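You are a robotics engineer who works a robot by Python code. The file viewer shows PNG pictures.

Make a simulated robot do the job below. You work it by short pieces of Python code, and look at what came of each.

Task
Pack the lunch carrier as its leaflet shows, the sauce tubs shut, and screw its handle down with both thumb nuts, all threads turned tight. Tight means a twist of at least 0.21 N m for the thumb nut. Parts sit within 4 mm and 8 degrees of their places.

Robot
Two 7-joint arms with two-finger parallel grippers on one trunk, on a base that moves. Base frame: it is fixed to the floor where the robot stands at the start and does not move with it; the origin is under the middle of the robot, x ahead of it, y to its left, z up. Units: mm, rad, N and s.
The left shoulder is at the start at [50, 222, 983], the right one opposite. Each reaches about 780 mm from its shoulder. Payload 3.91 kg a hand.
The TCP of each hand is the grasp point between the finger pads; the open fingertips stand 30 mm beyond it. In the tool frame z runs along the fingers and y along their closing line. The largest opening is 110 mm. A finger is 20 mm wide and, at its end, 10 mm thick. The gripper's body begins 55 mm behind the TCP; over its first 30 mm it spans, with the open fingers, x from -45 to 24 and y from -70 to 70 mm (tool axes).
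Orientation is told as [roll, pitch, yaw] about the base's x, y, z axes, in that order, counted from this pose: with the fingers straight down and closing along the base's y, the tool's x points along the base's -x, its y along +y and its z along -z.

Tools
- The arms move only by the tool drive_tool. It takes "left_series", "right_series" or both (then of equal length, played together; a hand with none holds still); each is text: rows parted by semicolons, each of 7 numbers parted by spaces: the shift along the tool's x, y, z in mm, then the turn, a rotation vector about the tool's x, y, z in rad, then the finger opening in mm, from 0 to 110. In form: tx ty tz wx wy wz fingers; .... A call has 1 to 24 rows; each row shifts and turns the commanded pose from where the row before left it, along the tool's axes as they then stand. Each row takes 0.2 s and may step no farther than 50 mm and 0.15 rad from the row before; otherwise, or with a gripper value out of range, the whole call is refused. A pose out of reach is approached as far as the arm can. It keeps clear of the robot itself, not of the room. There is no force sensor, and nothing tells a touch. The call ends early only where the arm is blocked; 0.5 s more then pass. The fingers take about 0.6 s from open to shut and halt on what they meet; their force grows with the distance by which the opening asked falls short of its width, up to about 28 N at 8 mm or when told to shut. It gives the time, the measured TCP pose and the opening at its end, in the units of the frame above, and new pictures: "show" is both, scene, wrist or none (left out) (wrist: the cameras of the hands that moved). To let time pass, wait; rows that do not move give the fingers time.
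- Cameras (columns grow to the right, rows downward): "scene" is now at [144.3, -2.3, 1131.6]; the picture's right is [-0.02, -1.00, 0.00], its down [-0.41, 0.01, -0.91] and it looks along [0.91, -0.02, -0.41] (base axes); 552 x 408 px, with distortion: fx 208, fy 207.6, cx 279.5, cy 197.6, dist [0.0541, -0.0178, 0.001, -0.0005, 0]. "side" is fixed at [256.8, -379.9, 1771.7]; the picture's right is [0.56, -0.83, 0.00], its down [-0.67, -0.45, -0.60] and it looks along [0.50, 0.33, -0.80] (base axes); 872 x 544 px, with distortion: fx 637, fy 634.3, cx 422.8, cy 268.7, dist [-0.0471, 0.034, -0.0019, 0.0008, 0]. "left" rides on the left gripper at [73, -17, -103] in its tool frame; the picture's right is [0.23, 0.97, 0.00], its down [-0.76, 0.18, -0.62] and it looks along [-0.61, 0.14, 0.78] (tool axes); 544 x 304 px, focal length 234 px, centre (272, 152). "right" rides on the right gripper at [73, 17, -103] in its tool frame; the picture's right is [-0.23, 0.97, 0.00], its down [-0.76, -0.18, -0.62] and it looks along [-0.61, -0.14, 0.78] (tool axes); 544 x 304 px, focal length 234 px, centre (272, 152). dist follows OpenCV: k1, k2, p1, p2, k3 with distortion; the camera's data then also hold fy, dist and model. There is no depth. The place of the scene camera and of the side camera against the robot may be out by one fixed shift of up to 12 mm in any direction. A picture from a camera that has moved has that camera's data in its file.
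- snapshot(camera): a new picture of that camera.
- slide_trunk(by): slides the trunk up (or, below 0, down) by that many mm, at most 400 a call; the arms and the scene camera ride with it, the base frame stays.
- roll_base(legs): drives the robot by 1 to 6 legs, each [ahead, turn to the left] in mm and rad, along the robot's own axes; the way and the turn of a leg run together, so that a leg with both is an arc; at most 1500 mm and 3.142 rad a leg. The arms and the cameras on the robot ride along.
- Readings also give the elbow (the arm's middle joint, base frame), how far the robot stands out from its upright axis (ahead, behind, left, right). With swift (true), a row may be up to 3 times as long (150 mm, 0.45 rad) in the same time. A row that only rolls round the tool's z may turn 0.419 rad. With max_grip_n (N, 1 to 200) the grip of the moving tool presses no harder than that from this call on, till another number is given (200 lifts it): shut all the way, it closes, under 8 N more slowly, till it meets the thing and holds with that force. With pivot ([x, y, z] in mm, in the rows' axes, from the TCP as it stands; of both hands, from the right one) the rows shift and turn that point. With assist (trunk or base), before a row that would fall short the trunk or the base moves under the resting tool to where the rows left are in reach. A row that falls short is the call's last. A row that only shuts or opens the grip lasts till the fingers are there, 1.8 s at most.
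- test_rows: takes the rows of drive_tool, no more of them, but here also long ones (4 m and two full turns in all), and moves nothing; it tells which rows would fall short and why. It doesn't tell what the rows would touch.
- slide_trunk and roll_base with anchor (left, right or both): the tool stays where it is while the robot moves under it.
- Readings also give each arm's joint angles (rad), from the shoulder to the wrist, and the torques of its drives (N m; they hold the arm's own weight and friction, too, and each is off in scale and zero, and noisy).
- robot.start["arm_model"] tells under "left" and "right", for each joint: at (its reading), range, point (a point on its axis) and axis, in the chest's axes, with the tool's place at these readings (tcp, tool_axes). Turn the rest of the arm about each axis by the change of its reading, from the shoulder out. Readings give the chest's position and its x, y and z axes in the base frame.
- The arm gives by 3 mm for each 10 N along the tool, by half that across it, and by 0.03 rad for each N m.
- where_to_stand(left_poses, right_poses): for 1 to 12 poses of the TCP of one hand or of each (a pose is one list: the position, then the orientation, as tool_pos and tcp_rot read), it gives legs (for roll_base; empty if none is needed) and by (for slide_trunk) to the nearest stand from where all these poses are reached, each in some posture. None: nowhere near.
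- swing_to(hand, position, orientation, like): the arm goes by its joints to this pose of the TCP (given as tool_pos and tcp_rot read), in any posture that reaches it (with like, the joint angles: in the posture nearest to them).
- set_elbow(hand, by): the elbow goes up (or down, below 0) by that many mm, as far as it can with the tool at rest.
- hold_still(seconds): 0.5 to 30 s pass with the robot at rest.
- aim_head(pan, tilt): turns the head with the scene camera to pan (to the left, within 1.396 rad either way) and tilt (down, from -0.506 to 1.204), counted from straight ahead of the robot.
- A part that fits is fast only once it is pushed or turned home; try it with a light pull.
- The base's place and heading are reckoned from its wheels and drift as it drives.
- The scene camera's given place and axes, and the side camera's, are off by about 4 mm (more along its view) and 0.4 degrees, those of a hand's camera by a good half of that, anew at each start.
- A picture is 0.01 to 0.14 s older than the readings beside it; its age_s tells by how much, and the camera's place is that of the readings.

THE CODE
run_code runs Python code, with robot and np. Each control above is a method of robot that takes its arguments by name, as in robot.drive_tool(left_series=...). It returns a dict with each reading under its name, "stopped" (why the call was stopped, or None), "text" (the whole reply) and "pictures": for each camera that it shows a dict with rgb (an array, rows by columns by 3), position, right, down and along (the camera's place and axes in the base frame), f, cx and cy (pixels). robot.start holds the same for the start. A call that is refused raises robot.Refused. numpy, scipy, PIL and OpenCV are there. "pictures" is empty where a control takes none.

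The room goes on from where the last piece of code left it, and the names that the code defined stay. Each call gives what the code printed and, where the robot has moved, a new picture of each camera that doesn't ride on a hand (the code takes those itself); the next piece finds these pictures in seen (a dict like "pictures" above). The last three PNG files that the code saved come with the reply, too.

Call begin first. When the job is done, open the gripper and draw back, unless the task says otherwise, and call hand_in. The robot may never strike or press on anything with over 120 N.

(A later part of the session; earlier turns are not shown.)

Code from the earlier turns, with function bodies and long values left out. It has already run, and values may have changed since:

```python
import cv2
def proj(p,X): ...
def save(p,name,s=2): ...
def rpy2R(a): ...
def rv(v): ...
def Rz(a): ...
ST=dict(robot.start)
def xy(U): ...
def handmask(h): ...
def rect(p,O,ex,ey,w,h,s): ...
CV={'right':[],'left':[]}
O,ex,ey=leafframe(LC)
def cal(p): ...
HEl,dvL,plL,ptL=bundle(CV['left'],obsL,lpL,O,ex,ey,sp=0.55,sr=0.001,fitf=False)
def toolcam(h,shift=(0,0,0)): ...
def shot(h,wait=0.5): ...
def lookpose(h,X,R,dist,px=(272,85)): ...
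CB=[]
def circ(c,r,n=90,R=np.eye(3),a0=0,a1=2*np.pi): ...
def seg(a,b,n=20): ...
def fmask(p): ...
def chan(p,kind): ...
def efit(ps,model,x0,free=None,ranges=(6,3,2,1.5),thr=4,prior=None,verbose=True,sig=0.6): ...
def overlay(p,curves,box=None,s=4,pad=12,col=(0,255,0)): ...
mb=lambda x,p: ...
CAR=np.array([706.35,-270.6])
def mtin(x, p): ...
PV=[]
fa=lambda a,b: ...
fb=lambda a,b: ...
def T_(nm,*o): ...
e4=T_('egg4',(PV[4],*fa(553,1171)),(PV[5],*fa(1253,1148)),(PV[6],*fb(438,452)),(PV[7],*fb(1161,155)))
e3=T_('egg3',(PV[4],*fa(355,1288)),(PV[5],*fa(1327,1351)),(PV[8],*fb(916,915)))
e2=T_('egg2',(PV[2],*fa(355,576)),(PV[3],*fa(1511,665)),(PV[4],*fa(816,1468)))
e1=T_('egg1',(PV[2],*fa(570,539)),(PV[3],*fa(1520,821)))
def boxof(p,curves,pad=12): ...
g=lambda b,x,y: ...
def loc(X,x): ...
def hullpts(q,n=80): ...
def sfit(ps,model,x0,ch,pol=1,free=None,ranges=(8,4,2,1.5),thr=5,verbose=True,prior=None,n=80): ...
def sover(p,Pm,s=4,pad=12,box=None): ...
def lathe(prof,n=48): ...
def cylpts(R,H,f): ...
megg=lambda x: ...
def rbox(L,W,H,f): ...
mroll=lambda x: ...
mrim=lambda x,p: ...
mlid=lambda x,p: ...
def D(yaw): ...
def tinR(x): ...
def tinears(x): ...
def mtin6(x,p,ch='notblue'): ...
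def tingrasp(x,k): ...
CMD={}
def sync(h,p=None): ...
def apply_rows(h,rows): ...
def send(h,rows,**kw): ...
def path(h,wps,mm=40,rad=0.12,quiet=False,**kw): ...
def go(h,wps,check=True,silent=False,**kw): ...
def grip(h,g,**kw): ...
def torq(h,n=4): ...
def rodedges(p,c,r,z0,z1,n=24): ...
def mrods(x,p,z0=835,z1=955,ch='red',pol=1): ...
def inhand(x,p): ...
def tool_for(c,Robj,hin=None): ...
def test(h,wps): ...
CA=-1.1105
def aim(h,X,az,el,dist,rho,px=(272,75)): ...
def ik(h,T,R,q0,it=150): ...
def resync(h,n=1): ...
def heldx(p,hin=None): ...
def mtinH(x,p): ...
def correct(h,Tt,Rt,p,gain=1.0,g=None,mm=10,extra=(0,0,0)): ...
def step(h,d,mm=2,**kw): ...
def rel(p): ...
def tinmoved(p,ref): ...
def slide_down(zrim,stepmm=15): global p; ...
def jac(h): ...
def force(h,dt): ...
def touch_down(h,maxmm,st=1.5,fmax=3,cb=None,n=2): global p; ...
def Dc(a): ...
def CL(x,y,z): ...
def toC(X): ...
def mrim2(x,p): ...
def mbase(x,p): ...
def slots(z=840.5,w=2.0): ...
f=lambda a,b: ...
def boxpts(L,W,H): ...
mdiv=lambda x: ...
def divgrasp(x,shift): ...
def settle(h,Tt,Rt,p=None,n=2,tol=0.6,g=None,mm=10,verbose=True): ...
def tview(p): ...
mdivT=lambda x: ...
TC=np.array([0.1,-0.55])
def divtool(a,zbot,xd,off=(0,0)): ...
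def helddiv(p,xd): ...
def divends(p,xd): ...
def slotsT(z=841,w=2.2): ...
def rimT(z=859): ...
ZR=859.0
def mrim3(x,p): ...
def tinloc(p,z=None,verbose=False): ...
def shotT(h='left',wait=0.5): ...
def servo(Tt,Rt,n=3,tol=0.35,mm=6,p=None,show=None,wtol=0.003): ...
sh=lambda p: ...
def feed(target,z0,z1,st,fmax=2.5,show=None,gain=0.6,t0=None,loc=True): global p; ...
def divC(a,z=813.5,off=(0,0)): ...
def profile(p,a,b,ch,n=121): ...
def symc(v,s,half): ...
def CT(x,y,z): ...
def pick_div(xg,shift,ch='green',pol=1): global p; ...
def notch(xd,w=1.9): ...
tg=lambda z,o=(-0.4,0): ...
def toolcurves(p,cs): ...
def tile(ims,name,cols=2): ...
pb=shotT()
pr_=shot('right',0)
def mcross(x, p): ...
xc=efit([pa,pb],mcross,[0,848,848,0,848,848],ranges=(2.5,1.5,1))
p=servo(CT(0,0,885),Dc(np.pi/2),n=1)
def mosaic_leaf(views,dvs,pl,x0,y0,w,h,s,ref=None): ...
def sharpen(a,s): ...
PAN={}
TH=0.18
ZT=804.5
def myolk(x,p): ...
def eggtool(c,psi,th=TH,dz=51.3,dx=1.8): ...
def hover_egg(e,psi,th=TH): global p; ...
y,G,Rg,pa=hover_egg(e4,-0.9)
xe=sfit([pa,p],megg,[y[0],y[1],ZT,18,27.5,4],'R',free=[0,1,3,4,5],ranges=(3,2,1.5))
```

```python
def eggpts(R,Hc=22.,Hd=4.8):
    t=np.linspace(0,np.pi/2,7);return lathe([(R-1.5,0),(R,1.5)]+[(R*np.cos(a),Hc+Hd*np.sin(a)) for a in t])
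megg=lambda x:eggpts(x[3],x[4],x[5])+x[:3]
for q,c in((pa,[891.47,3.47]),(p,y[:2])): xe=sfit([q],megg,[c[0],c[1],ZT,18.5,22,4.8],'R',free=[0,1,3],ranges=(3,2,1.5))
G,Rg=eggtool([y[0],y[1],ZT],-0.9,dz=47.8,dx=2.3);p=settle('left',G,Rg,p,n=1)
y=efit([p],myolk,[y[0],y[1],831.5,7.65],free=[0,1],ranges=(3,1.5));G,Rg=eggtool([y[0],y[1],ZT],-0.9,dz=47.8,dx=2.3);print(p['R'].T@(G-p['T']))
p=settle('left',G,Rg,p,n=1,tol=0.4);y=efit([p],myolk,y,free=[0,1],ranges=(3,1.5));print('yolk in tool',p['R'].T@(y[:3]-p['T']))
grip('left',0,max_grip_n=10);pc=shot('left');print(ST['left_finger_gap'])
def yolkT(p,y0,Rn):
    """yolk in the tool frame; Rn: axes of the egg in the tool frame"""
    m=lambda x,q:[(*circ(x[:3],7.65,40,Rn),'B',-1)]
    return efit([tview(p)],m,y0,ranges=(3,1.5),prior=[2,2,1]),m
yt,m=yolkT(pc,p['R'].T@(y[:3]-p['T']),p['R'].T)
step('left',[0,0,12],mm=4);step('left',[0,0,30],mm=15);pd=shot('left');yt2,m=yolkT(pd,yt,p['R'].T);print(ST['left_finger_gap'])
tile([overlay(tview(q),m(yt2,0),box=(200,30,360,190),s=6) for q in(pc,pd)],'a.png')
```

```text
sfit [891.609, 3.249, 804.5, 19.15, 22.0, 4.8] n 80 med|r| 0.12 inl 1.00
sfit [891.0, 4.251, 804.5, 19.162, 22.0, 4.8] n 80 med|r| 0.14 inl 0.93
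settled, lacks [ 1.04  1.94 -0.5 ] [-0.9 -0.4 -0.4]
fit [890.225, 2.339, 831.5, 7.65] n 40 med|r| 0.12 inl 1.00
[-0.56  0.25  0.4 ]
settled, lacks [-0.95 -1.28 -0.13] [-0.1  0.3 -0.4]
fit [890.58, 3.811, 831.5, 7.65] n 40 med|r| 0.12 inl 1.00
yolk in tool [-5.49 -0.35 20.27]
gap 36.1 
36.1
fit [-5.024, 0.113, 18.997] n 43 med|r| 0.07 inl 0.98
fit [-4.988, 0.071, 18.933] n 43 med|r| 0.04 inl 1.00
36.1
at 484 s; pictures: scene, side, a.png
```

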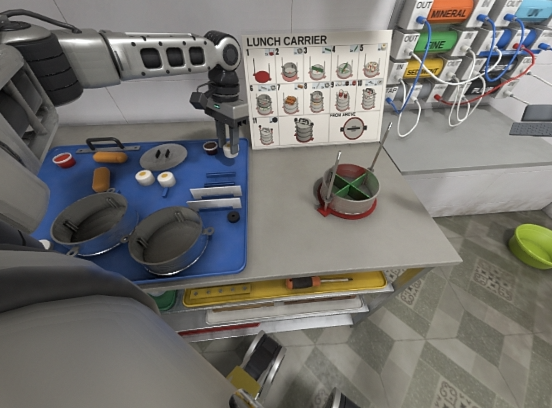

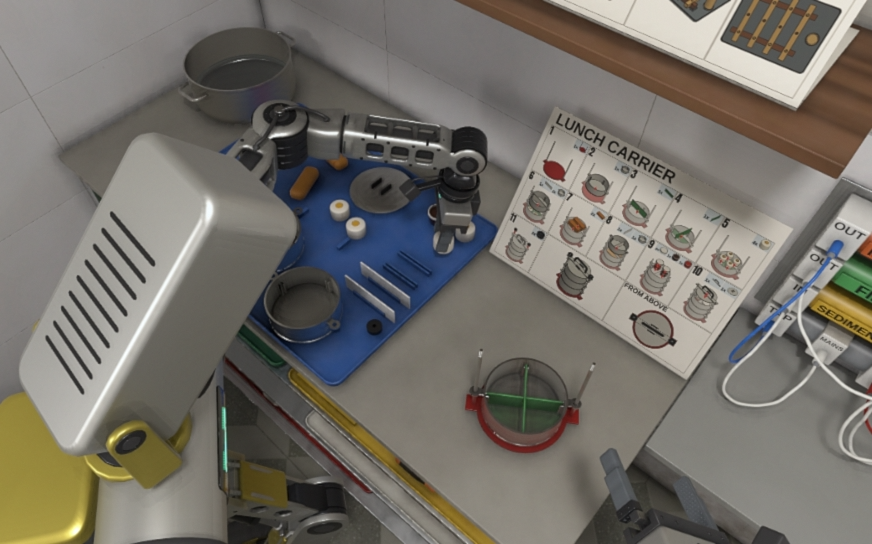

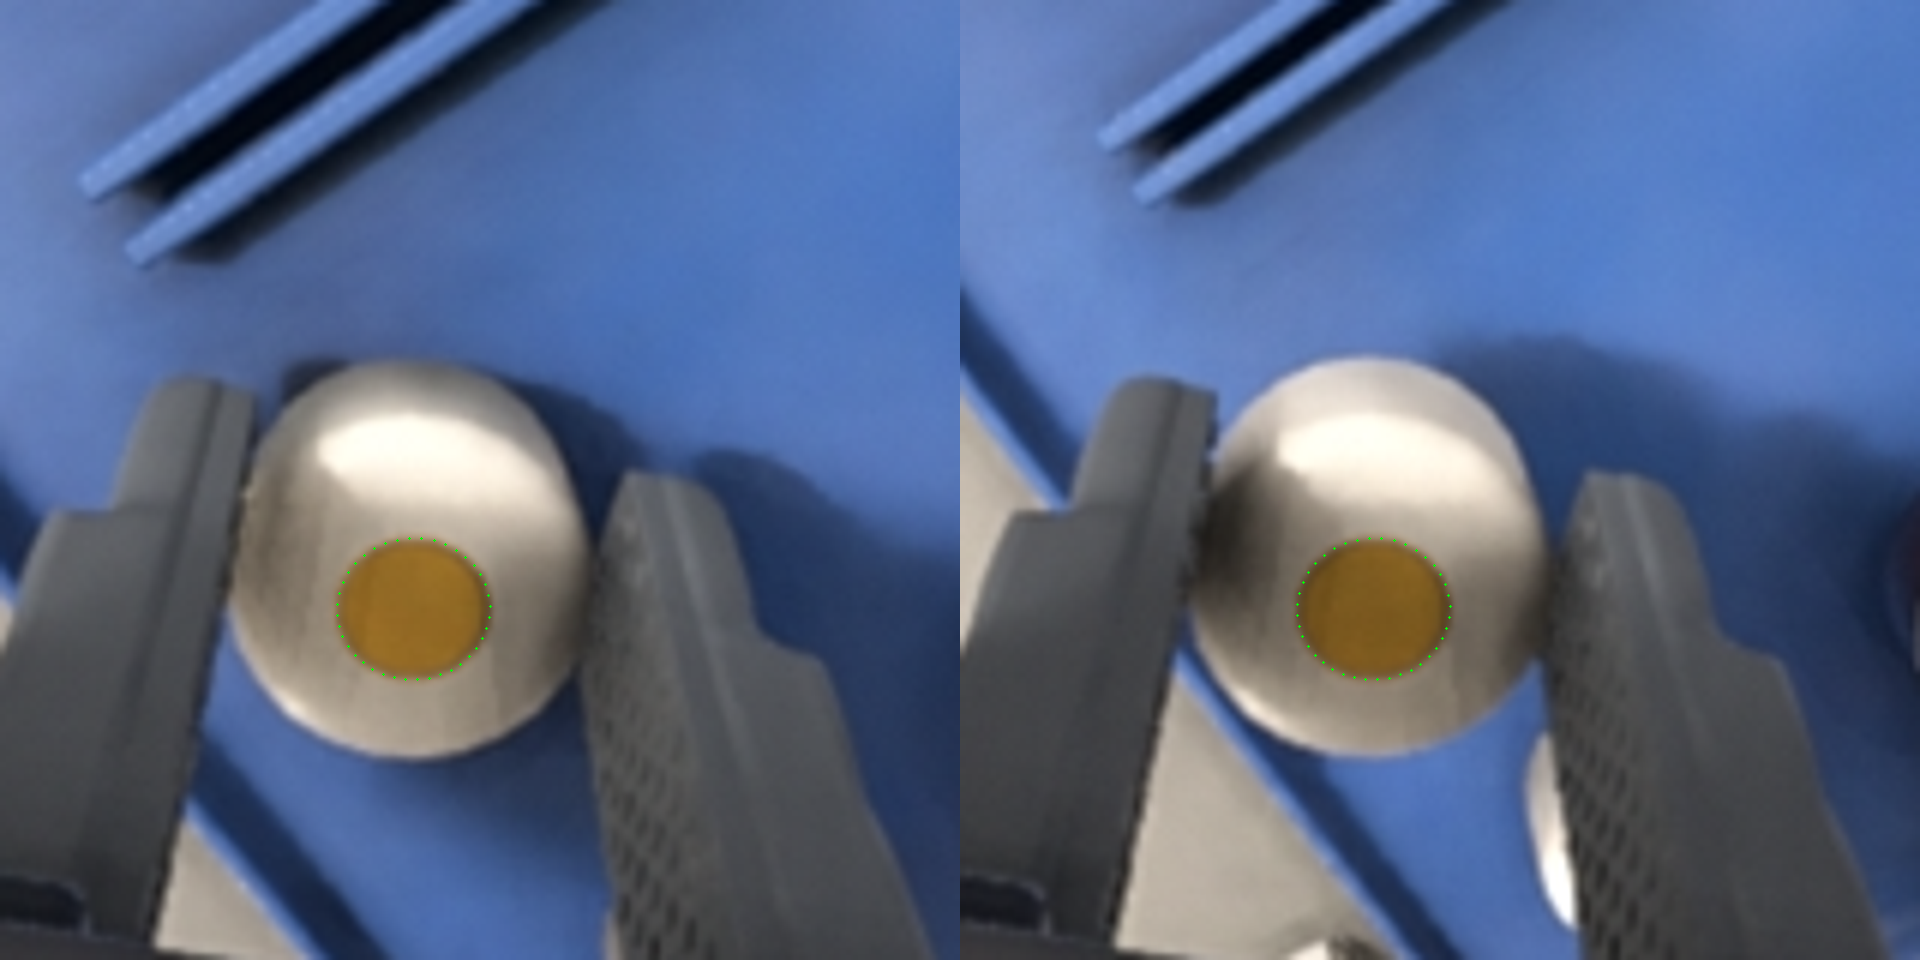

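```python
def eggtarget(k,z,th=0.17,s_end=39.0,slope=0.08):
    """k: outward diagonal at 45+90k degrees in the carrier frame; th>0: camera outward"""
    a=np.pi/4+k*np.pi/2;s=s_end-slope*(min(z,930)-860.9)
    return CT(s*np.cos(a),s*np.sin(a),z),rpy2R([0,th,CA+a-(np.pi if th>0 else 0)])
def diag(X,k):
    c=toC(X)-[*TC,0];return Rz(-(np.pi/4+k*np.pi/2))@c
def eggshow(k,yt):
    def f(p):
        tip=[diag(p['T']+p['R']@[sx*10,sy*28.05,30],k) for sx in(-1,1) for sy in(-1,1)]
        y=diag(p['T']+p['R']@yt,k);return np.r_[y[:2],y[2]-27,diag(p['T'],k)[0]]
    return f
K=2;YT=np.array([-5.3,0,19.8]);es=eggshow(K,YT)
Tt,Rt=eggtarget(K,1045)
go('left',[(np.r_[CMD['left'][0][:2],960],None,None,25),(xy([800,10,1050]),rpy2R([0,0.17,-0.6]),None,30),(Tt,Rt,None,30)])
resync('left');Tt,Rt=eggtarget(K,960);go('left',[(Tt,Rt,None,15)]);p=servo(Tt,Rt,n=1,show=es)
t0=torq('left',3);ok=feed(lambda z:eggtarget(K,z),960,900,6,show=es,t0=t0,gain=0.7)
tile([overlay(p,rimT()+[seg(CT(-60,0,848.5),CT(60,0,848.5),21),seg(CT(0,-60,848.5),CT(0,60,848.5),21)],box=(100,0,544,220),s=4)],'a.png');save(shot('right',0),'b.png',3)
```

```text
l xyz [ 674.7 -261.4 1046.5] err [ 0.5 -1.2  1.5] [3. 1. 5.] gap 36.1 q [ 1.82  0.36 -1.58  1.26  1.94 -1.75  1.39] elb [ 709.  109. 1188.] 
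l xyz [ 675.2 -260.3  958.2] err [ 1.  -0.1 -1.8] [0. 1. 1.] gap 36.1 q [ 1.69  0.4  -1.66  1.36  1.85 -1.59  1.4 ] elb [ 718.  115. 1146.] 
  lacks [-0.3  -0.19  0.89] [ 0.  -3.6 -3.5] d [ 0.49 -0.14  0.32] [ 31.32   0.09 911.7   33.13]
  lacks [-0.19  0.22  0.34] [ 0.2  7.2 -1.1] d [ 0.57  0.67 -0.16] [ 31.48   0.25 912.26  33.49]
z 954.0 F [0.2 0.2 0.1] [ 31.9  -0.3 906.7  33.9]
z 948.0 F [ 0.4 -0.2 -0.4] [ 31.6  -0.2 900.1  33.6]
z 942.0 F [ 0.4 -0.2 -0.3] [ 31.5  -0.1 893.7  33.5]
z 936.0 F [ 0.4 -0.1 -0.2] [ 31.4  -0.4 888.2  33.3]
z 930.0 F [ 0.6  0.1 -0.6] [ 31.1   0.7 881.7  32.9]
z 924.0 F [ 0.4 -0.3 -0.4] [ 31.8  -0.  875.8  33.6]
z 918.0 F [ 0.3 -0.2 -0.4] [ 32.9   0.  870.2  34.7]
z 912.0 F [ 0.6 -0.1 -0.4] [ 32.7   0.1 864.   34.7]
z 906.0 F [ 0.6  0.  -0.6] [ 33.5   0.4 858.3  35.5]
z 900.0 F [ 0.8  0.  -0.4] [ 33.6  -0.5 852.6  35.5]
at 514 s; pictures: scene, side, a.png, b.png
```

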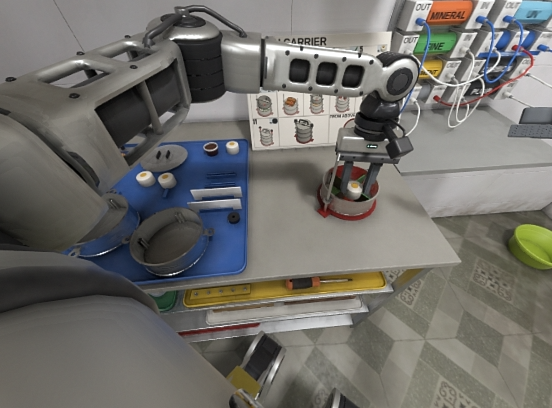

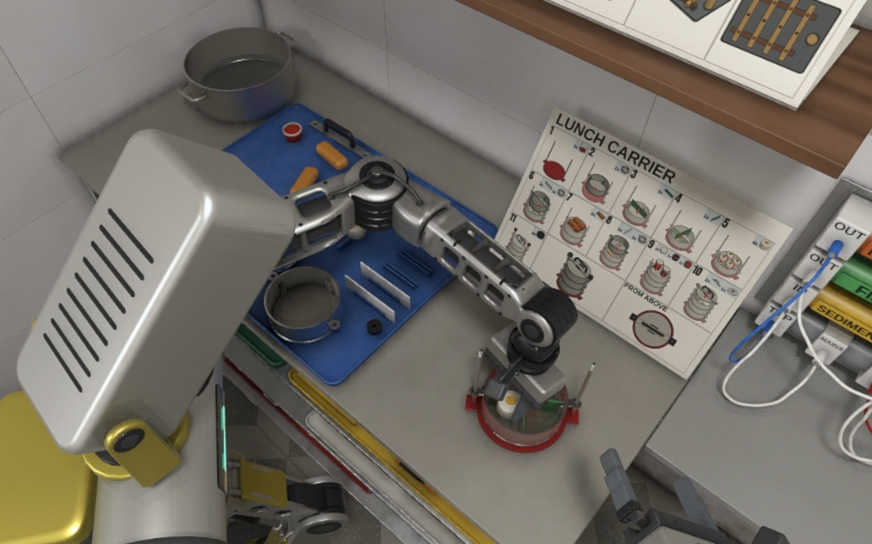

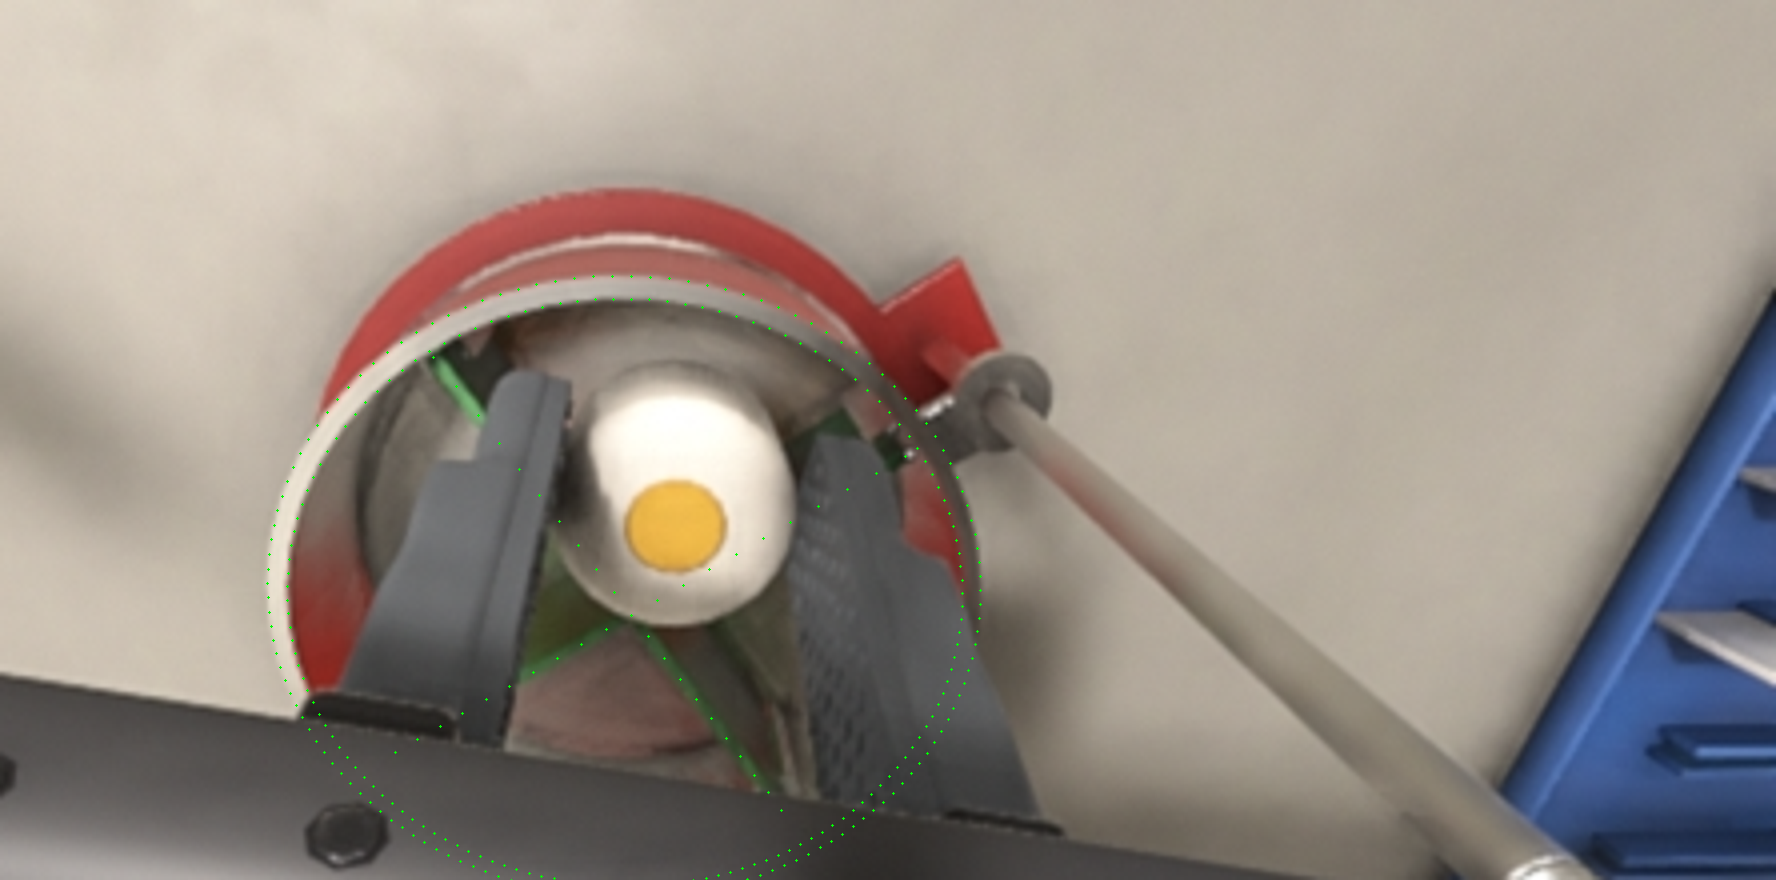

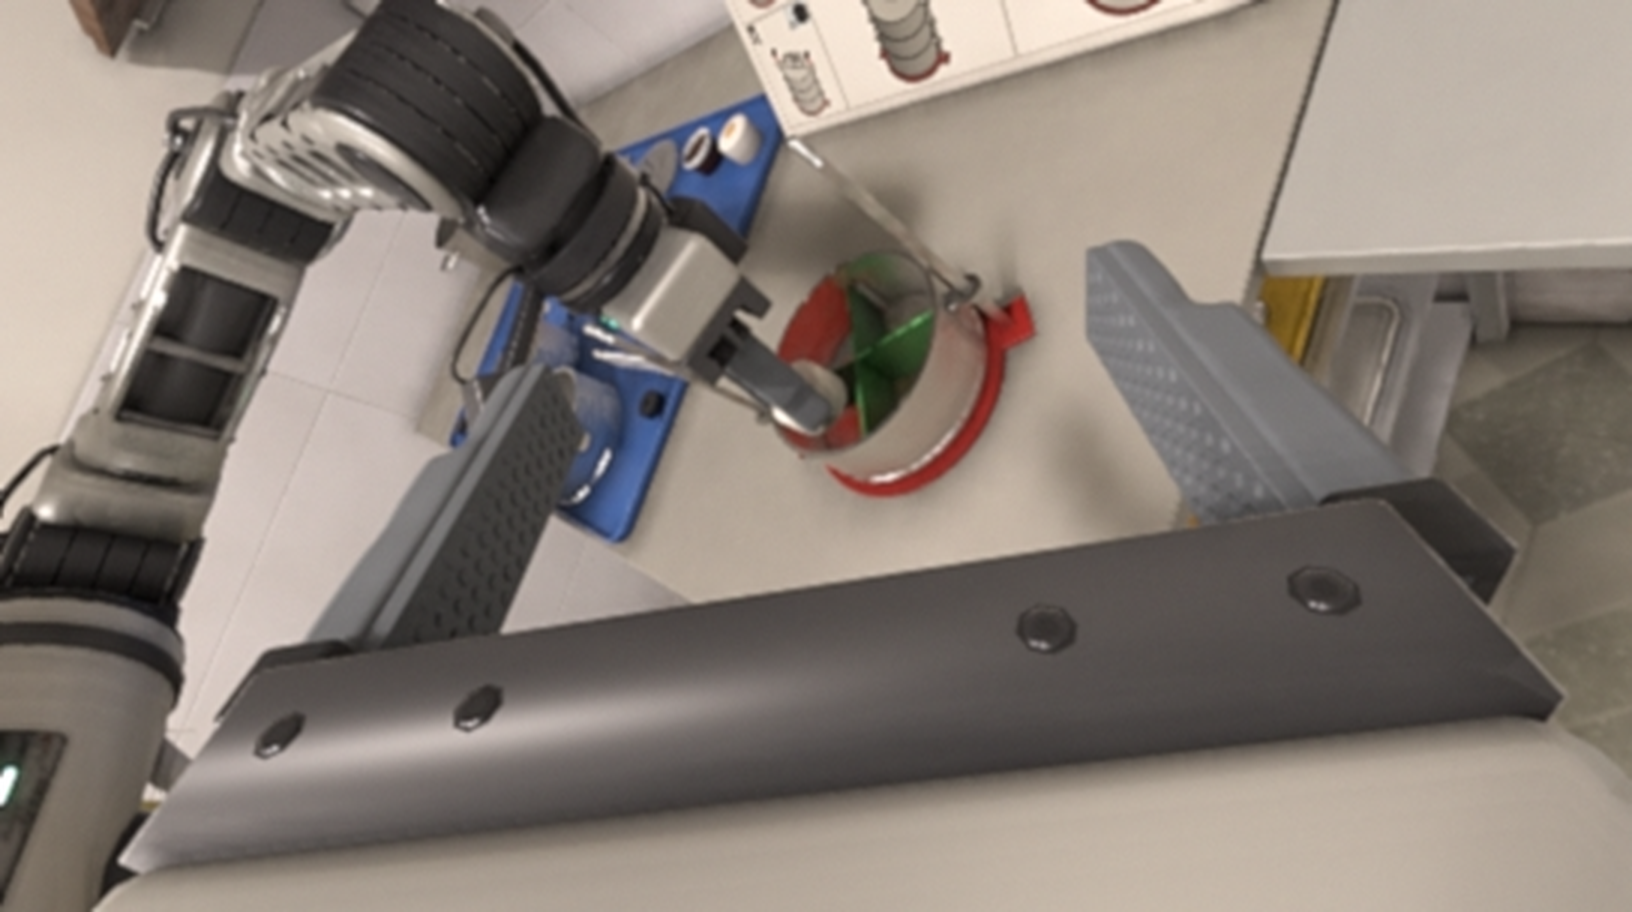

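```python
EGR=rpy2R([0,TH,0]).T
yt3,m=yolkT(p,yt2,EGR)
t0=torq('left',3)
ok=feed(lambda z:eggtarget(K,z),900,864,3,show=es,t0=t0,gain=0.6,fmax=2)
if ok: ok=feed(lambda z:eggtarget(K,z),864,857,1.2,show=es,t0=t0,gain=0.5,fmax=1.8)
yt4,m=yolkT(p,yt3,EGR);print(p['d'],p['T'])
tile([overlay(p,rimT()+[seg(CT(-60,0,848.5),CT(60,0,848.5),21),seg(CT(0,-60,848.5),CT(0,60,848.5),21)],box=(140,30,420,220),s=6)],'a.png')
```

```text
fit [-5.041, 0.052, 18.795] n 43 med|r| 0.09 inl 1.00
z 897.0 F [ 0.1  0.1 -0.3] [ 34.2  -0.4 849.4  36.1]
z 894.0 F [ 0.1 -0.1 -0.2] [ 34.   -0.4 846.4  35.8]
z 891.0 F [ 0.2 -0.2 -0.3] [ 34.6   0.2 843.1  36.4]
z 888.0 F [ 0.1  0.2 -0.2] [ 34.5   0.3 841.   36.4]
z 885.0 F [ 0.3  0.1 -0.1] [ 35.8   0.  837.2  37.6]
z 882.0 F [ 0.1  0.1 -0.2] [ 35.1  -0.1 834.2  36.9]
z 879.0 F [ 0.3  0.3 -0.2] [ 35.3  -0.2 831.5  37.2]
z 876.0 F [ 0.7  0.1 -0.4] [ 35.7  -0.  828.4  37.6]
z 873.0 F [0.7 1.4 1.5] [ 36.4  -0.  825.5  38.2]
z 870.0 F [ 1.2  0.2 -0.1] [ 36.2  -0.3 822.1  38.1]
z 867.0 F [0.6 1.2 0.5] [ 36.6   0.4 819.3  38.4]
z 864.0 F [0.8 0.6 0.6] [ 36.3   0.6 817.   38.2]
z 862.8 F [1.1 0.4 0.1] [ 36.3  -0.3 815.3  38.2]
z 861.6 F [1.2 0.6 0.4] [ 37.3  -0.  815.6  39.2]
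z 860.4 F [0.4 0.4 0.2] [ 38.3  -0.9 816.4  40.2]
z 859.2 F [0.2 0.6 1.5] [ 36.5   1.1 812.7  38.4]
z 858.0 F [-0.3  0.7  4.8] [ 36.5   1.2 812.6  38.4]
fit [-4.892, 0.029, 18.45] n 43 med|r| 0.11 inl 1.00
[-1.04  1.05 -0.79] [ 669.19 -259.74  859.97]
at 544 s; pictures: scene, side, a.png
```

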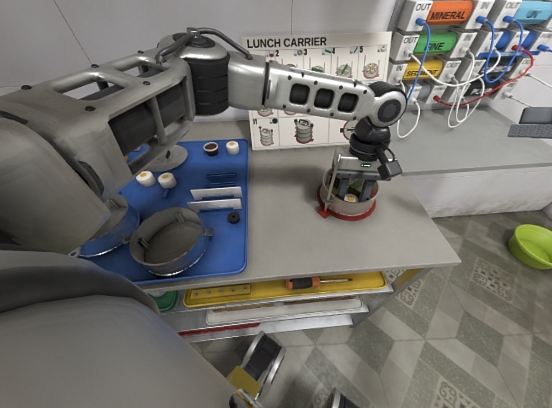

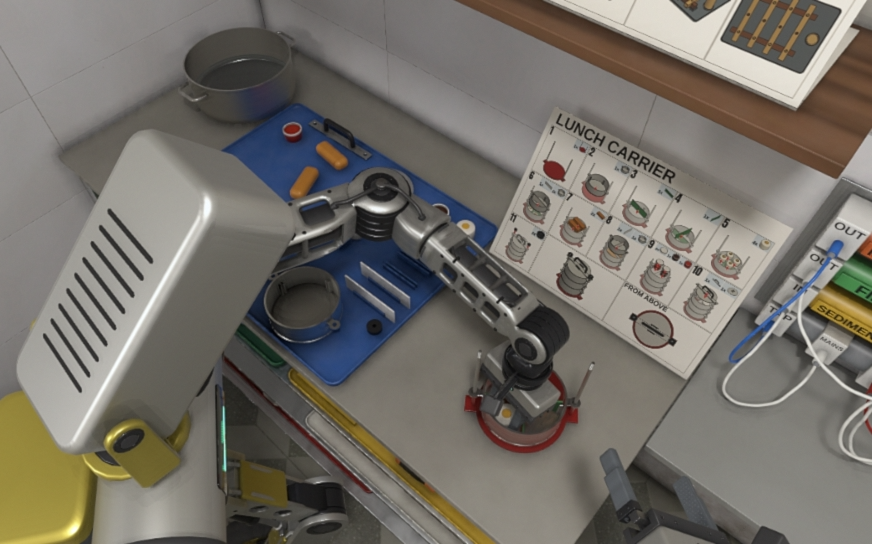

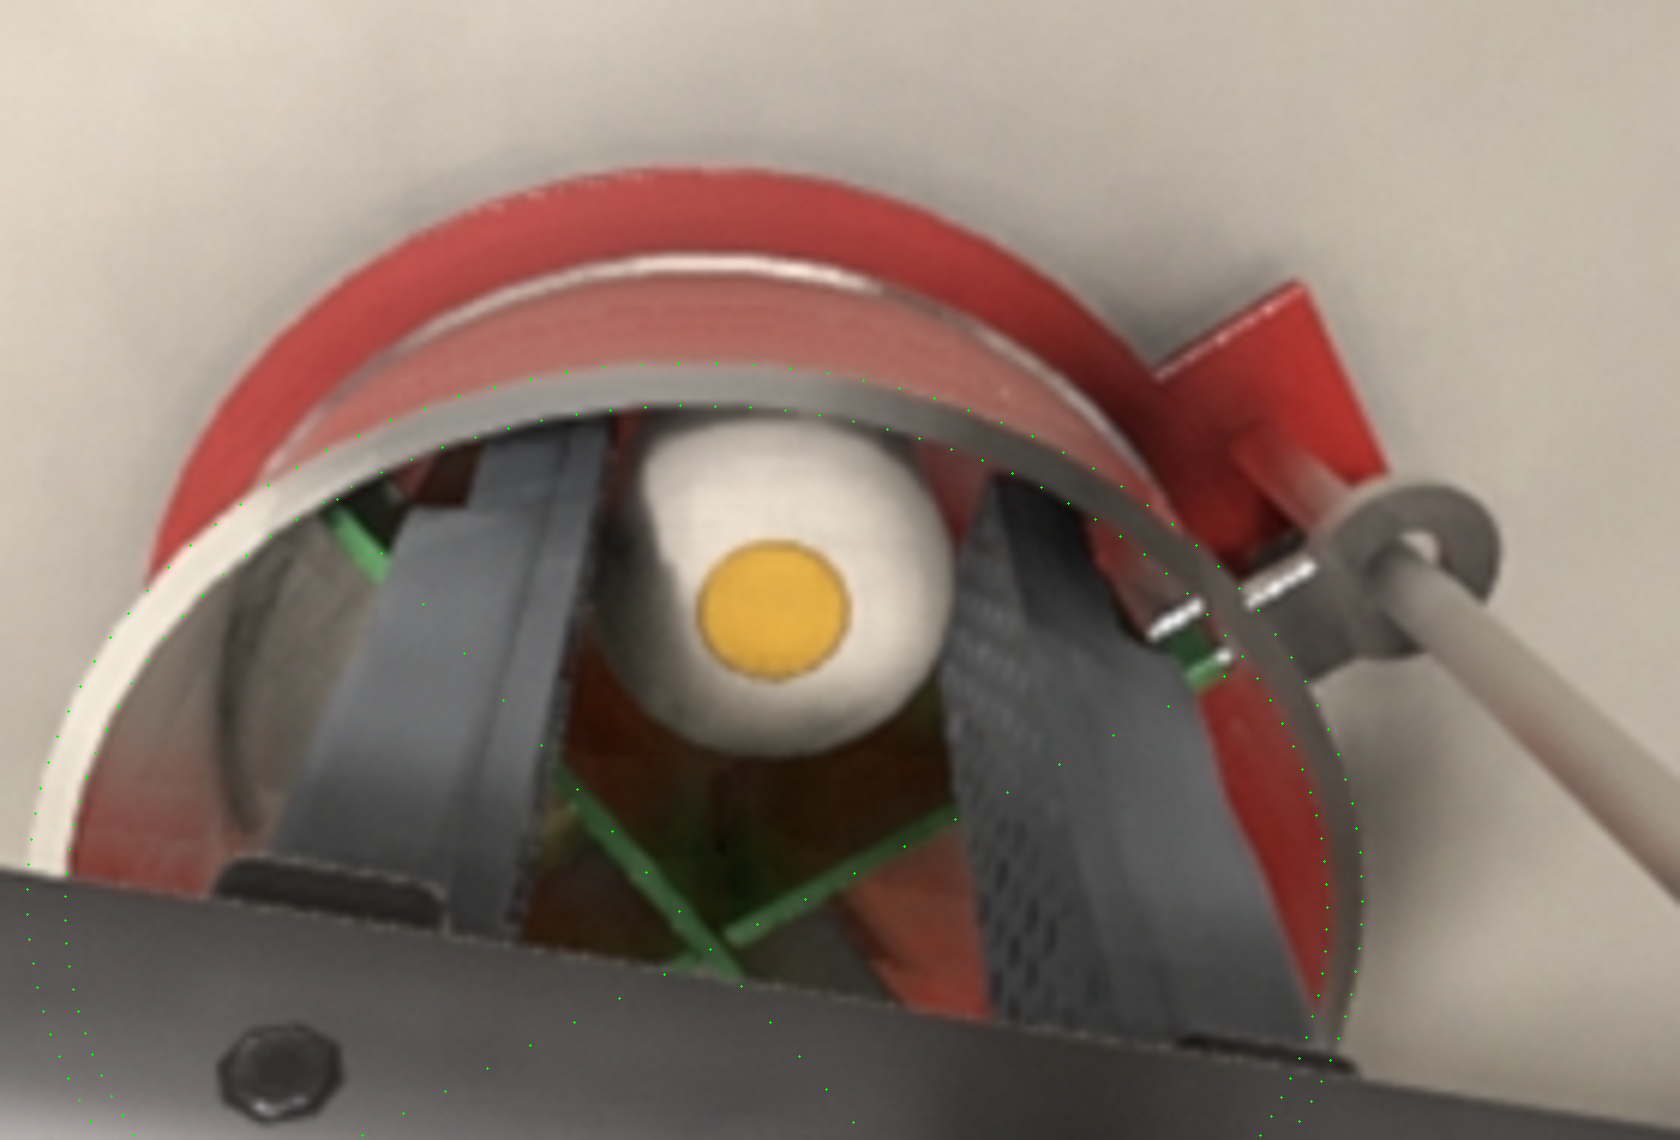

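```python
def release_egg():
    step('left',[0,0,1.2]);t0=torq('left',2);grip('left',39.3);print('F',force('left',torq('left',2)-t0))
    z=CMD['left'][1][:,2];d=-z*0.75+np.array([0,0,0.25])
    for k in(6,8,12): step('left',d*k,mm=3);print('F',force('left',torq('left',2)-t0).round(1))
    step('left',d*20,mm=6);step('left',[0,0,30],mm=10)
    go('left',[(np.r_[CMD['left'][0][:2],1030],None,60,25)],silent=True)
release_egg()
def survey(yaws=(np.pi/2,-np.pi/2),z=1025,g=110):
    out=[]
    for a in yaws:
        R=Dc(a);go('left',[(CL(0,0,z)+12*R[:,0],R,g)],silent=True);out.append(shot('left'))
    return out
def mcar(x,p):
    # base disc, tabs; x: cx,cy,yaw,z
    R=Rz(x[2]);c=np.array([x[0],x[1],x[3]]);out=[(*circ(c,73.3,140),'red',1)]
    for s in(1,-1):
        a=[c+R@[s*u,s*v,0] for u,v in((74,-13),(91.3,-13),(91.3,13),(74,13))]
        out+=[(*seg(a[i],a[i+1],10),'red',1) for i in range(3)]
    return out
x0=efit(CB,mcar,[*CAR,CA,806],ranges=(2,1.5),thr=12)
SVW=survey()
for q in SVW:
    x=efit([q],mcar,[*CAR,CA,x0[3]],free=[0,1,2],ranges=(3,2,1.5),thr=12,verbose=False);d=tinloc(q);y=efit([q],myolk,[*CT(-26,-26,840.5),7.65],free=[0,1],ranges=(4,2,1.5),verbose=False)
    print('base',x[:2]-CAR,x[2]-CA,'tin',d,'egg',toC(y[:3]-d)-[*TC,0])
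tile([overlay(q,mcar(x,q)+rimT(),box=(170,0,380,160),s=4.5) for q in SVW],'a.png')
```

```text
gap 39.3 
F [-0.25  1.72 -2.63]
F [-0.2  1.6 -2.7]
F [-0.   1.9 -2.4]
F [-0.3  1.6 -2.7]
fit [706.356, -270.557, -1.108, 807.662] n 522 med|r| 0.27 inl 0.81
base [-2.52 -0.08] 0.019699051896691744 tin [-1.21  0.93  0.91] egg [-25.77 -26.11 839.59]
base [0.46 0.46] 0.02038253459591899 tin [0.37 1.36 1.09] egg [-25.7  -27.43 839.41]
at 565 s; pictures: scene, side, a.png
```

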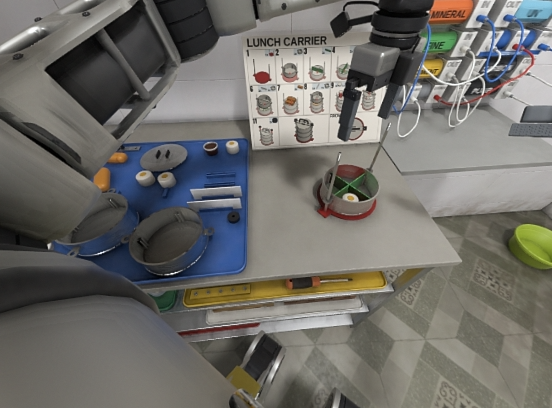

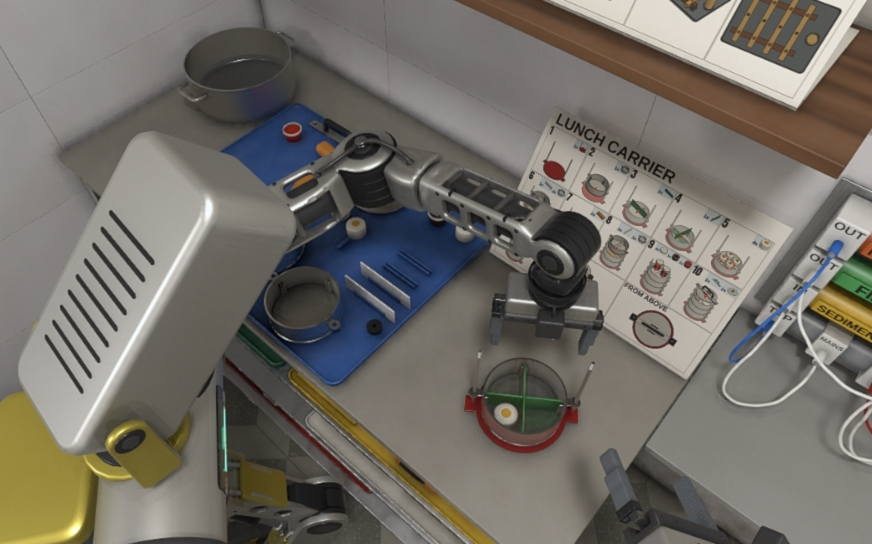

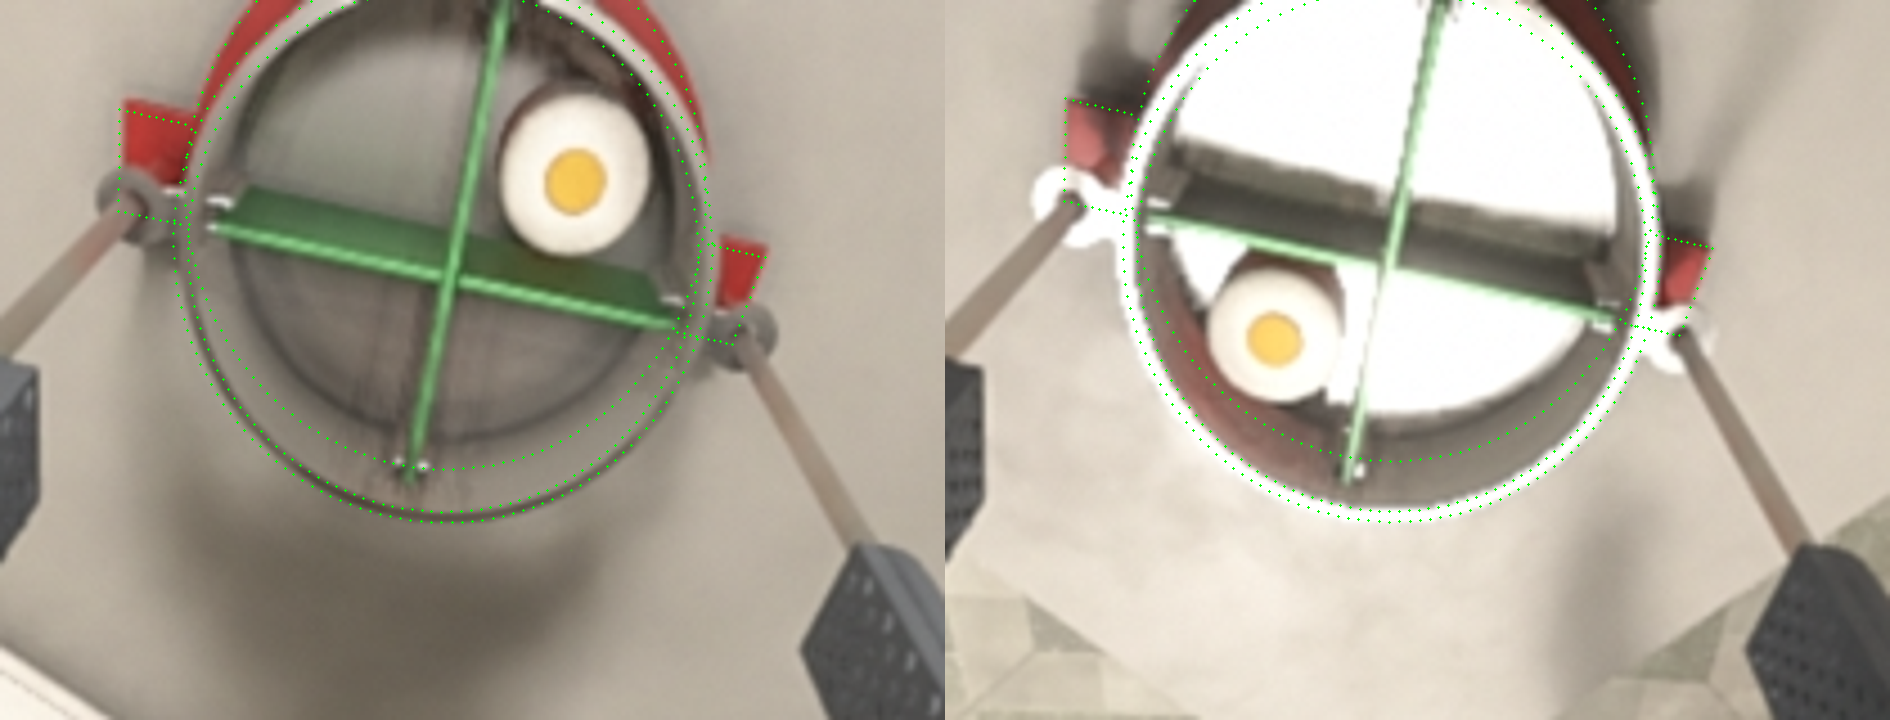

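```python
def mcross2(x,p):
    out=[]
    for k in(0,1):
        t=np.array([np.cos(x[2]+k*np.pi/2),np.sin(x[2]+k*np.pi/2),0]);n=np.array([-t[1],t[0],0])*1.27;c=np.array([x[0],x[1],848.7])
        out+=[(*seg(c-56*t-n,c+56*t-n,40),'green',1),(*seg(c+56*t+n,c-56*t+n,40),'green',1)]
    return out
def relocate(views):
    global CAR,CA,TC
    c=CT(0,0,ZR)[:2]+np.mean([tinloc(q)[:2] for q in views],0)
    a=[efit([q],mcar,[*c,CA,807.6],free=[0,1,2],ranges=(3,2,1.5),thr=12,verbose=False)[2]-0.0025 for q in views]
    print('tin at',c,'yaw',np.round(a,4));CAR=c;CA=float(np.mean(a));TC=np.zeros(2)
for q in SVW: print(efit([q],mcross2,[*CAR,CA+0.02],ranges=(2,1.5),verbose=False)[2].round(4))
relocate(SVW)
TH=0.19
def pick_egg(e,psi,th=TH,via=True):
    global p,YT
    et=lambda y:eggtool([y[0],y[1],ZT],psi,th,dz=47.6,dx=2.2)
    G,Rg=et(e)
    go('left',[(xy([810,40,1040]),Rg,50),(G+[0,0,90],Rg,50),(G+[0,0,35],Rg,50,20)])
    p=shot('left');y=efit([p],myolk,[e[0],e[1],831.5,7.65],free=[0,1],ranges=(5,3,1.5),verbose=False)
    for i in range(4):
        G,Rg=et(y);l=G-p['T'];print('  lacks',(p['R'].T@l).round(2))
        if i and abs((p['R'].T@l)[0])<0.45 and abs((p['R'].T@l)[1])<0.8 and abs(l[2])<0.9: break
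        if i==3: break
        correct('left',G,Rg,p,gain=1 if i==0 else 0.7);p=shot('left');y=efit([p],myolk,y,free=[0,1],ranges=(3,1.5),verbose=False)
    y0=p['R'].T@(y[:3]-p['T']);Rn=p['R'].T
    grip('left',0,max_grip_n=10);step('left',[0,0,12],mm=4);step('left',[0,0,30],mm=15);p=shot('left');yt,m=yolkT(p,y0,Rn)
    YT=np.array([(y0[0]+yt[0])/2,0,(y0[2]+yt[2])/2]);print('yolk in tool',y0,yt,ST['left_finger_gap'])
    return overlay(tview(p),m(yt,0),box=(200,30,360,190),s=4)
def lower_egg(K,th=TH,s_end=38.8):
    global p
    es=eggshow(K,YT);tg=lambda z:eggtarget(K,z,th,s_end,0.1)
    Tt,Rt=tg(1045)
    go('left',[(np.r_[CMD['left'][0][:2],960],None,None,25),(xy([800,10,1055]),None,None,30),(CL(0,40,1055),Rt,None,30),(Tt,Rt,None,30)])
    resync('left');Tt,Rt=tg(935);go('left',[(Tt,Rt,None,15)]);p=servo(Tt,Rt,n=1,show=es)
    t0=torq('left',3);ok=feed(tg,935,890,7.5,show=es,t0=t0,gain=0.7,fmax=2)
    if ok: t0=torq('left',2);ok=feed(tg,890,864,3.3,show=es,t0=t0,gain=0.6,fmax=2)
    if ok: ok=feed(tg,864,857,1.2,show=es,t0=t0,gain=0.3,fmax=1.5)
    return overlay(p,rimT()+[seg(CT(-60,0,848.5),CT(60,0,848.5),21),seg(CT(0,-60,848.5),CT(0,60,848.5),21)],box=(140,30,420,220),s=4)
i1=pick_egg([966.2,2.4],-1.2)
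i2=lower_egg(1);tile([i1,i2],'a.png')
```

```text
-1.0901
-1.0907
tin at [ 705.48 -269.79] yaw [-1.09 -1.09]
l xyz [966.2   4.8 885. ] err [ 0.8  0.3 -2.1] [-4.  0.  1.] gap 49.7 q [ 1.56  0.86 -1.75  0.85  1.61 -1.59 -0.45] elb [ 729.  250. 1108.] 
  lacks [-6.08 -0.42 32.44]
  lacks [ 0.7   0.72 -0.42]
  lacks [-0.24  0.09 -0.71]
gap 36.6 
fit [-6.34, 0.148, 19.178] n 43 med|r| 0.06 inl 1.00
yolk in tool [-6.31  0.02 19.09] [-6.34  0.15 19.18] 36.6
l xyz [ 714.6 -239.  1042.2] err [-0.5  0.4 -2.8] [ 3. -2. -5.] gap 36.6 q [ 1.92  0.35 -1.74  1.27  1.85 -1.81 -0.22] elb [ 703.  110. 1206.] 
l xyz [ 716.1 -240.1  934.9] err [ 1.  -0.7 -0.1] [-7. -1.  6.] gap 36.6 q [ 1.74  0.37 -1.81  1.35  1.73 -1.61 -0.16] elb [ 714.  111. 1159.] 
  lacks [-0.54  0.35 -0.35] [ 8.2 -1.8 -6.5] d [ 0.43  0.27 -0.17] [ 28.5   -0.17 888.38  31.26]
  lacks [-0.26  0.14 -0.22] [-2.2  1.6  3.6] d [0.1  0.77 0.12] [ 29.06  -0.1  888.23  31.6 ]
z 927.5 F [ 0.3 -0.3 -0.5] [ 29.1  -0.3 881.2  31.6]
z 920.0 F [ 0.2 -0.  -0.3] [ 29.6  -0.  873.7  32.1]
z 912.5 F [ 0.5  0.1 -0.6] [ 30.9   0.3 866.   33.4]
z 905.0 F [ 0.4  0.2 -0.4] [ 31.8   0.3 858.4  34.5]
z 897.5 F [ 0.6 -0.1 -0.8] [ 31.9  -0.3 850.8  34.5]
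z 890.0 F [ 0.7  0.2 -0.5] [ 32.9  -0.7 843.2  35.5]
z 886.7 F [0.2 0.3 0.1] [ 33.9  -0.  839.5  36.5]
z 883.4 F [ 0.2  0.1 -0.1] [ 33.8   0.  836.5  36.4]
z 880.1 F [ 0.2 -0.1 -0.2] [ 34.4   0.  833.7  37. ]
z 876.8 F [ 0.4  0.2 -0.3] [ 34.5   0.1 829.8  37. ]
z 873.5 F [ 0.5  0.2 -0.3] [ 34.5   0.  826.9  37.1]
z 870.2 F [ 0.5 -0.   0.1] [ 34.6  -0.1 823.6  37.1]
z 866.9 F [0.4 0.3 0.1] [ 35.2  -0.2 820.3  37.8]
z 864.0 F [ 0.6  0.1 -0.2] [ 36.1   0.  817.1  38.7]
z 862.8 F [ 0.5 -0.3  0.6] [ 35.8  -0.1 815.9  38.4]
z 861.6 F [ 0.7  0.4 -0.3] [ 35.7   0.2 814.9  38.4]
z 860.4 F [0.5 0.1 0.1] [ 35.7   0.1 813.6  38.3]
z 859.2 F [ 0.9 -0.5  3.4] [ 36.4   0.5 813.7  39. ]
at 620 s; pictures: scene, side, a.png
```

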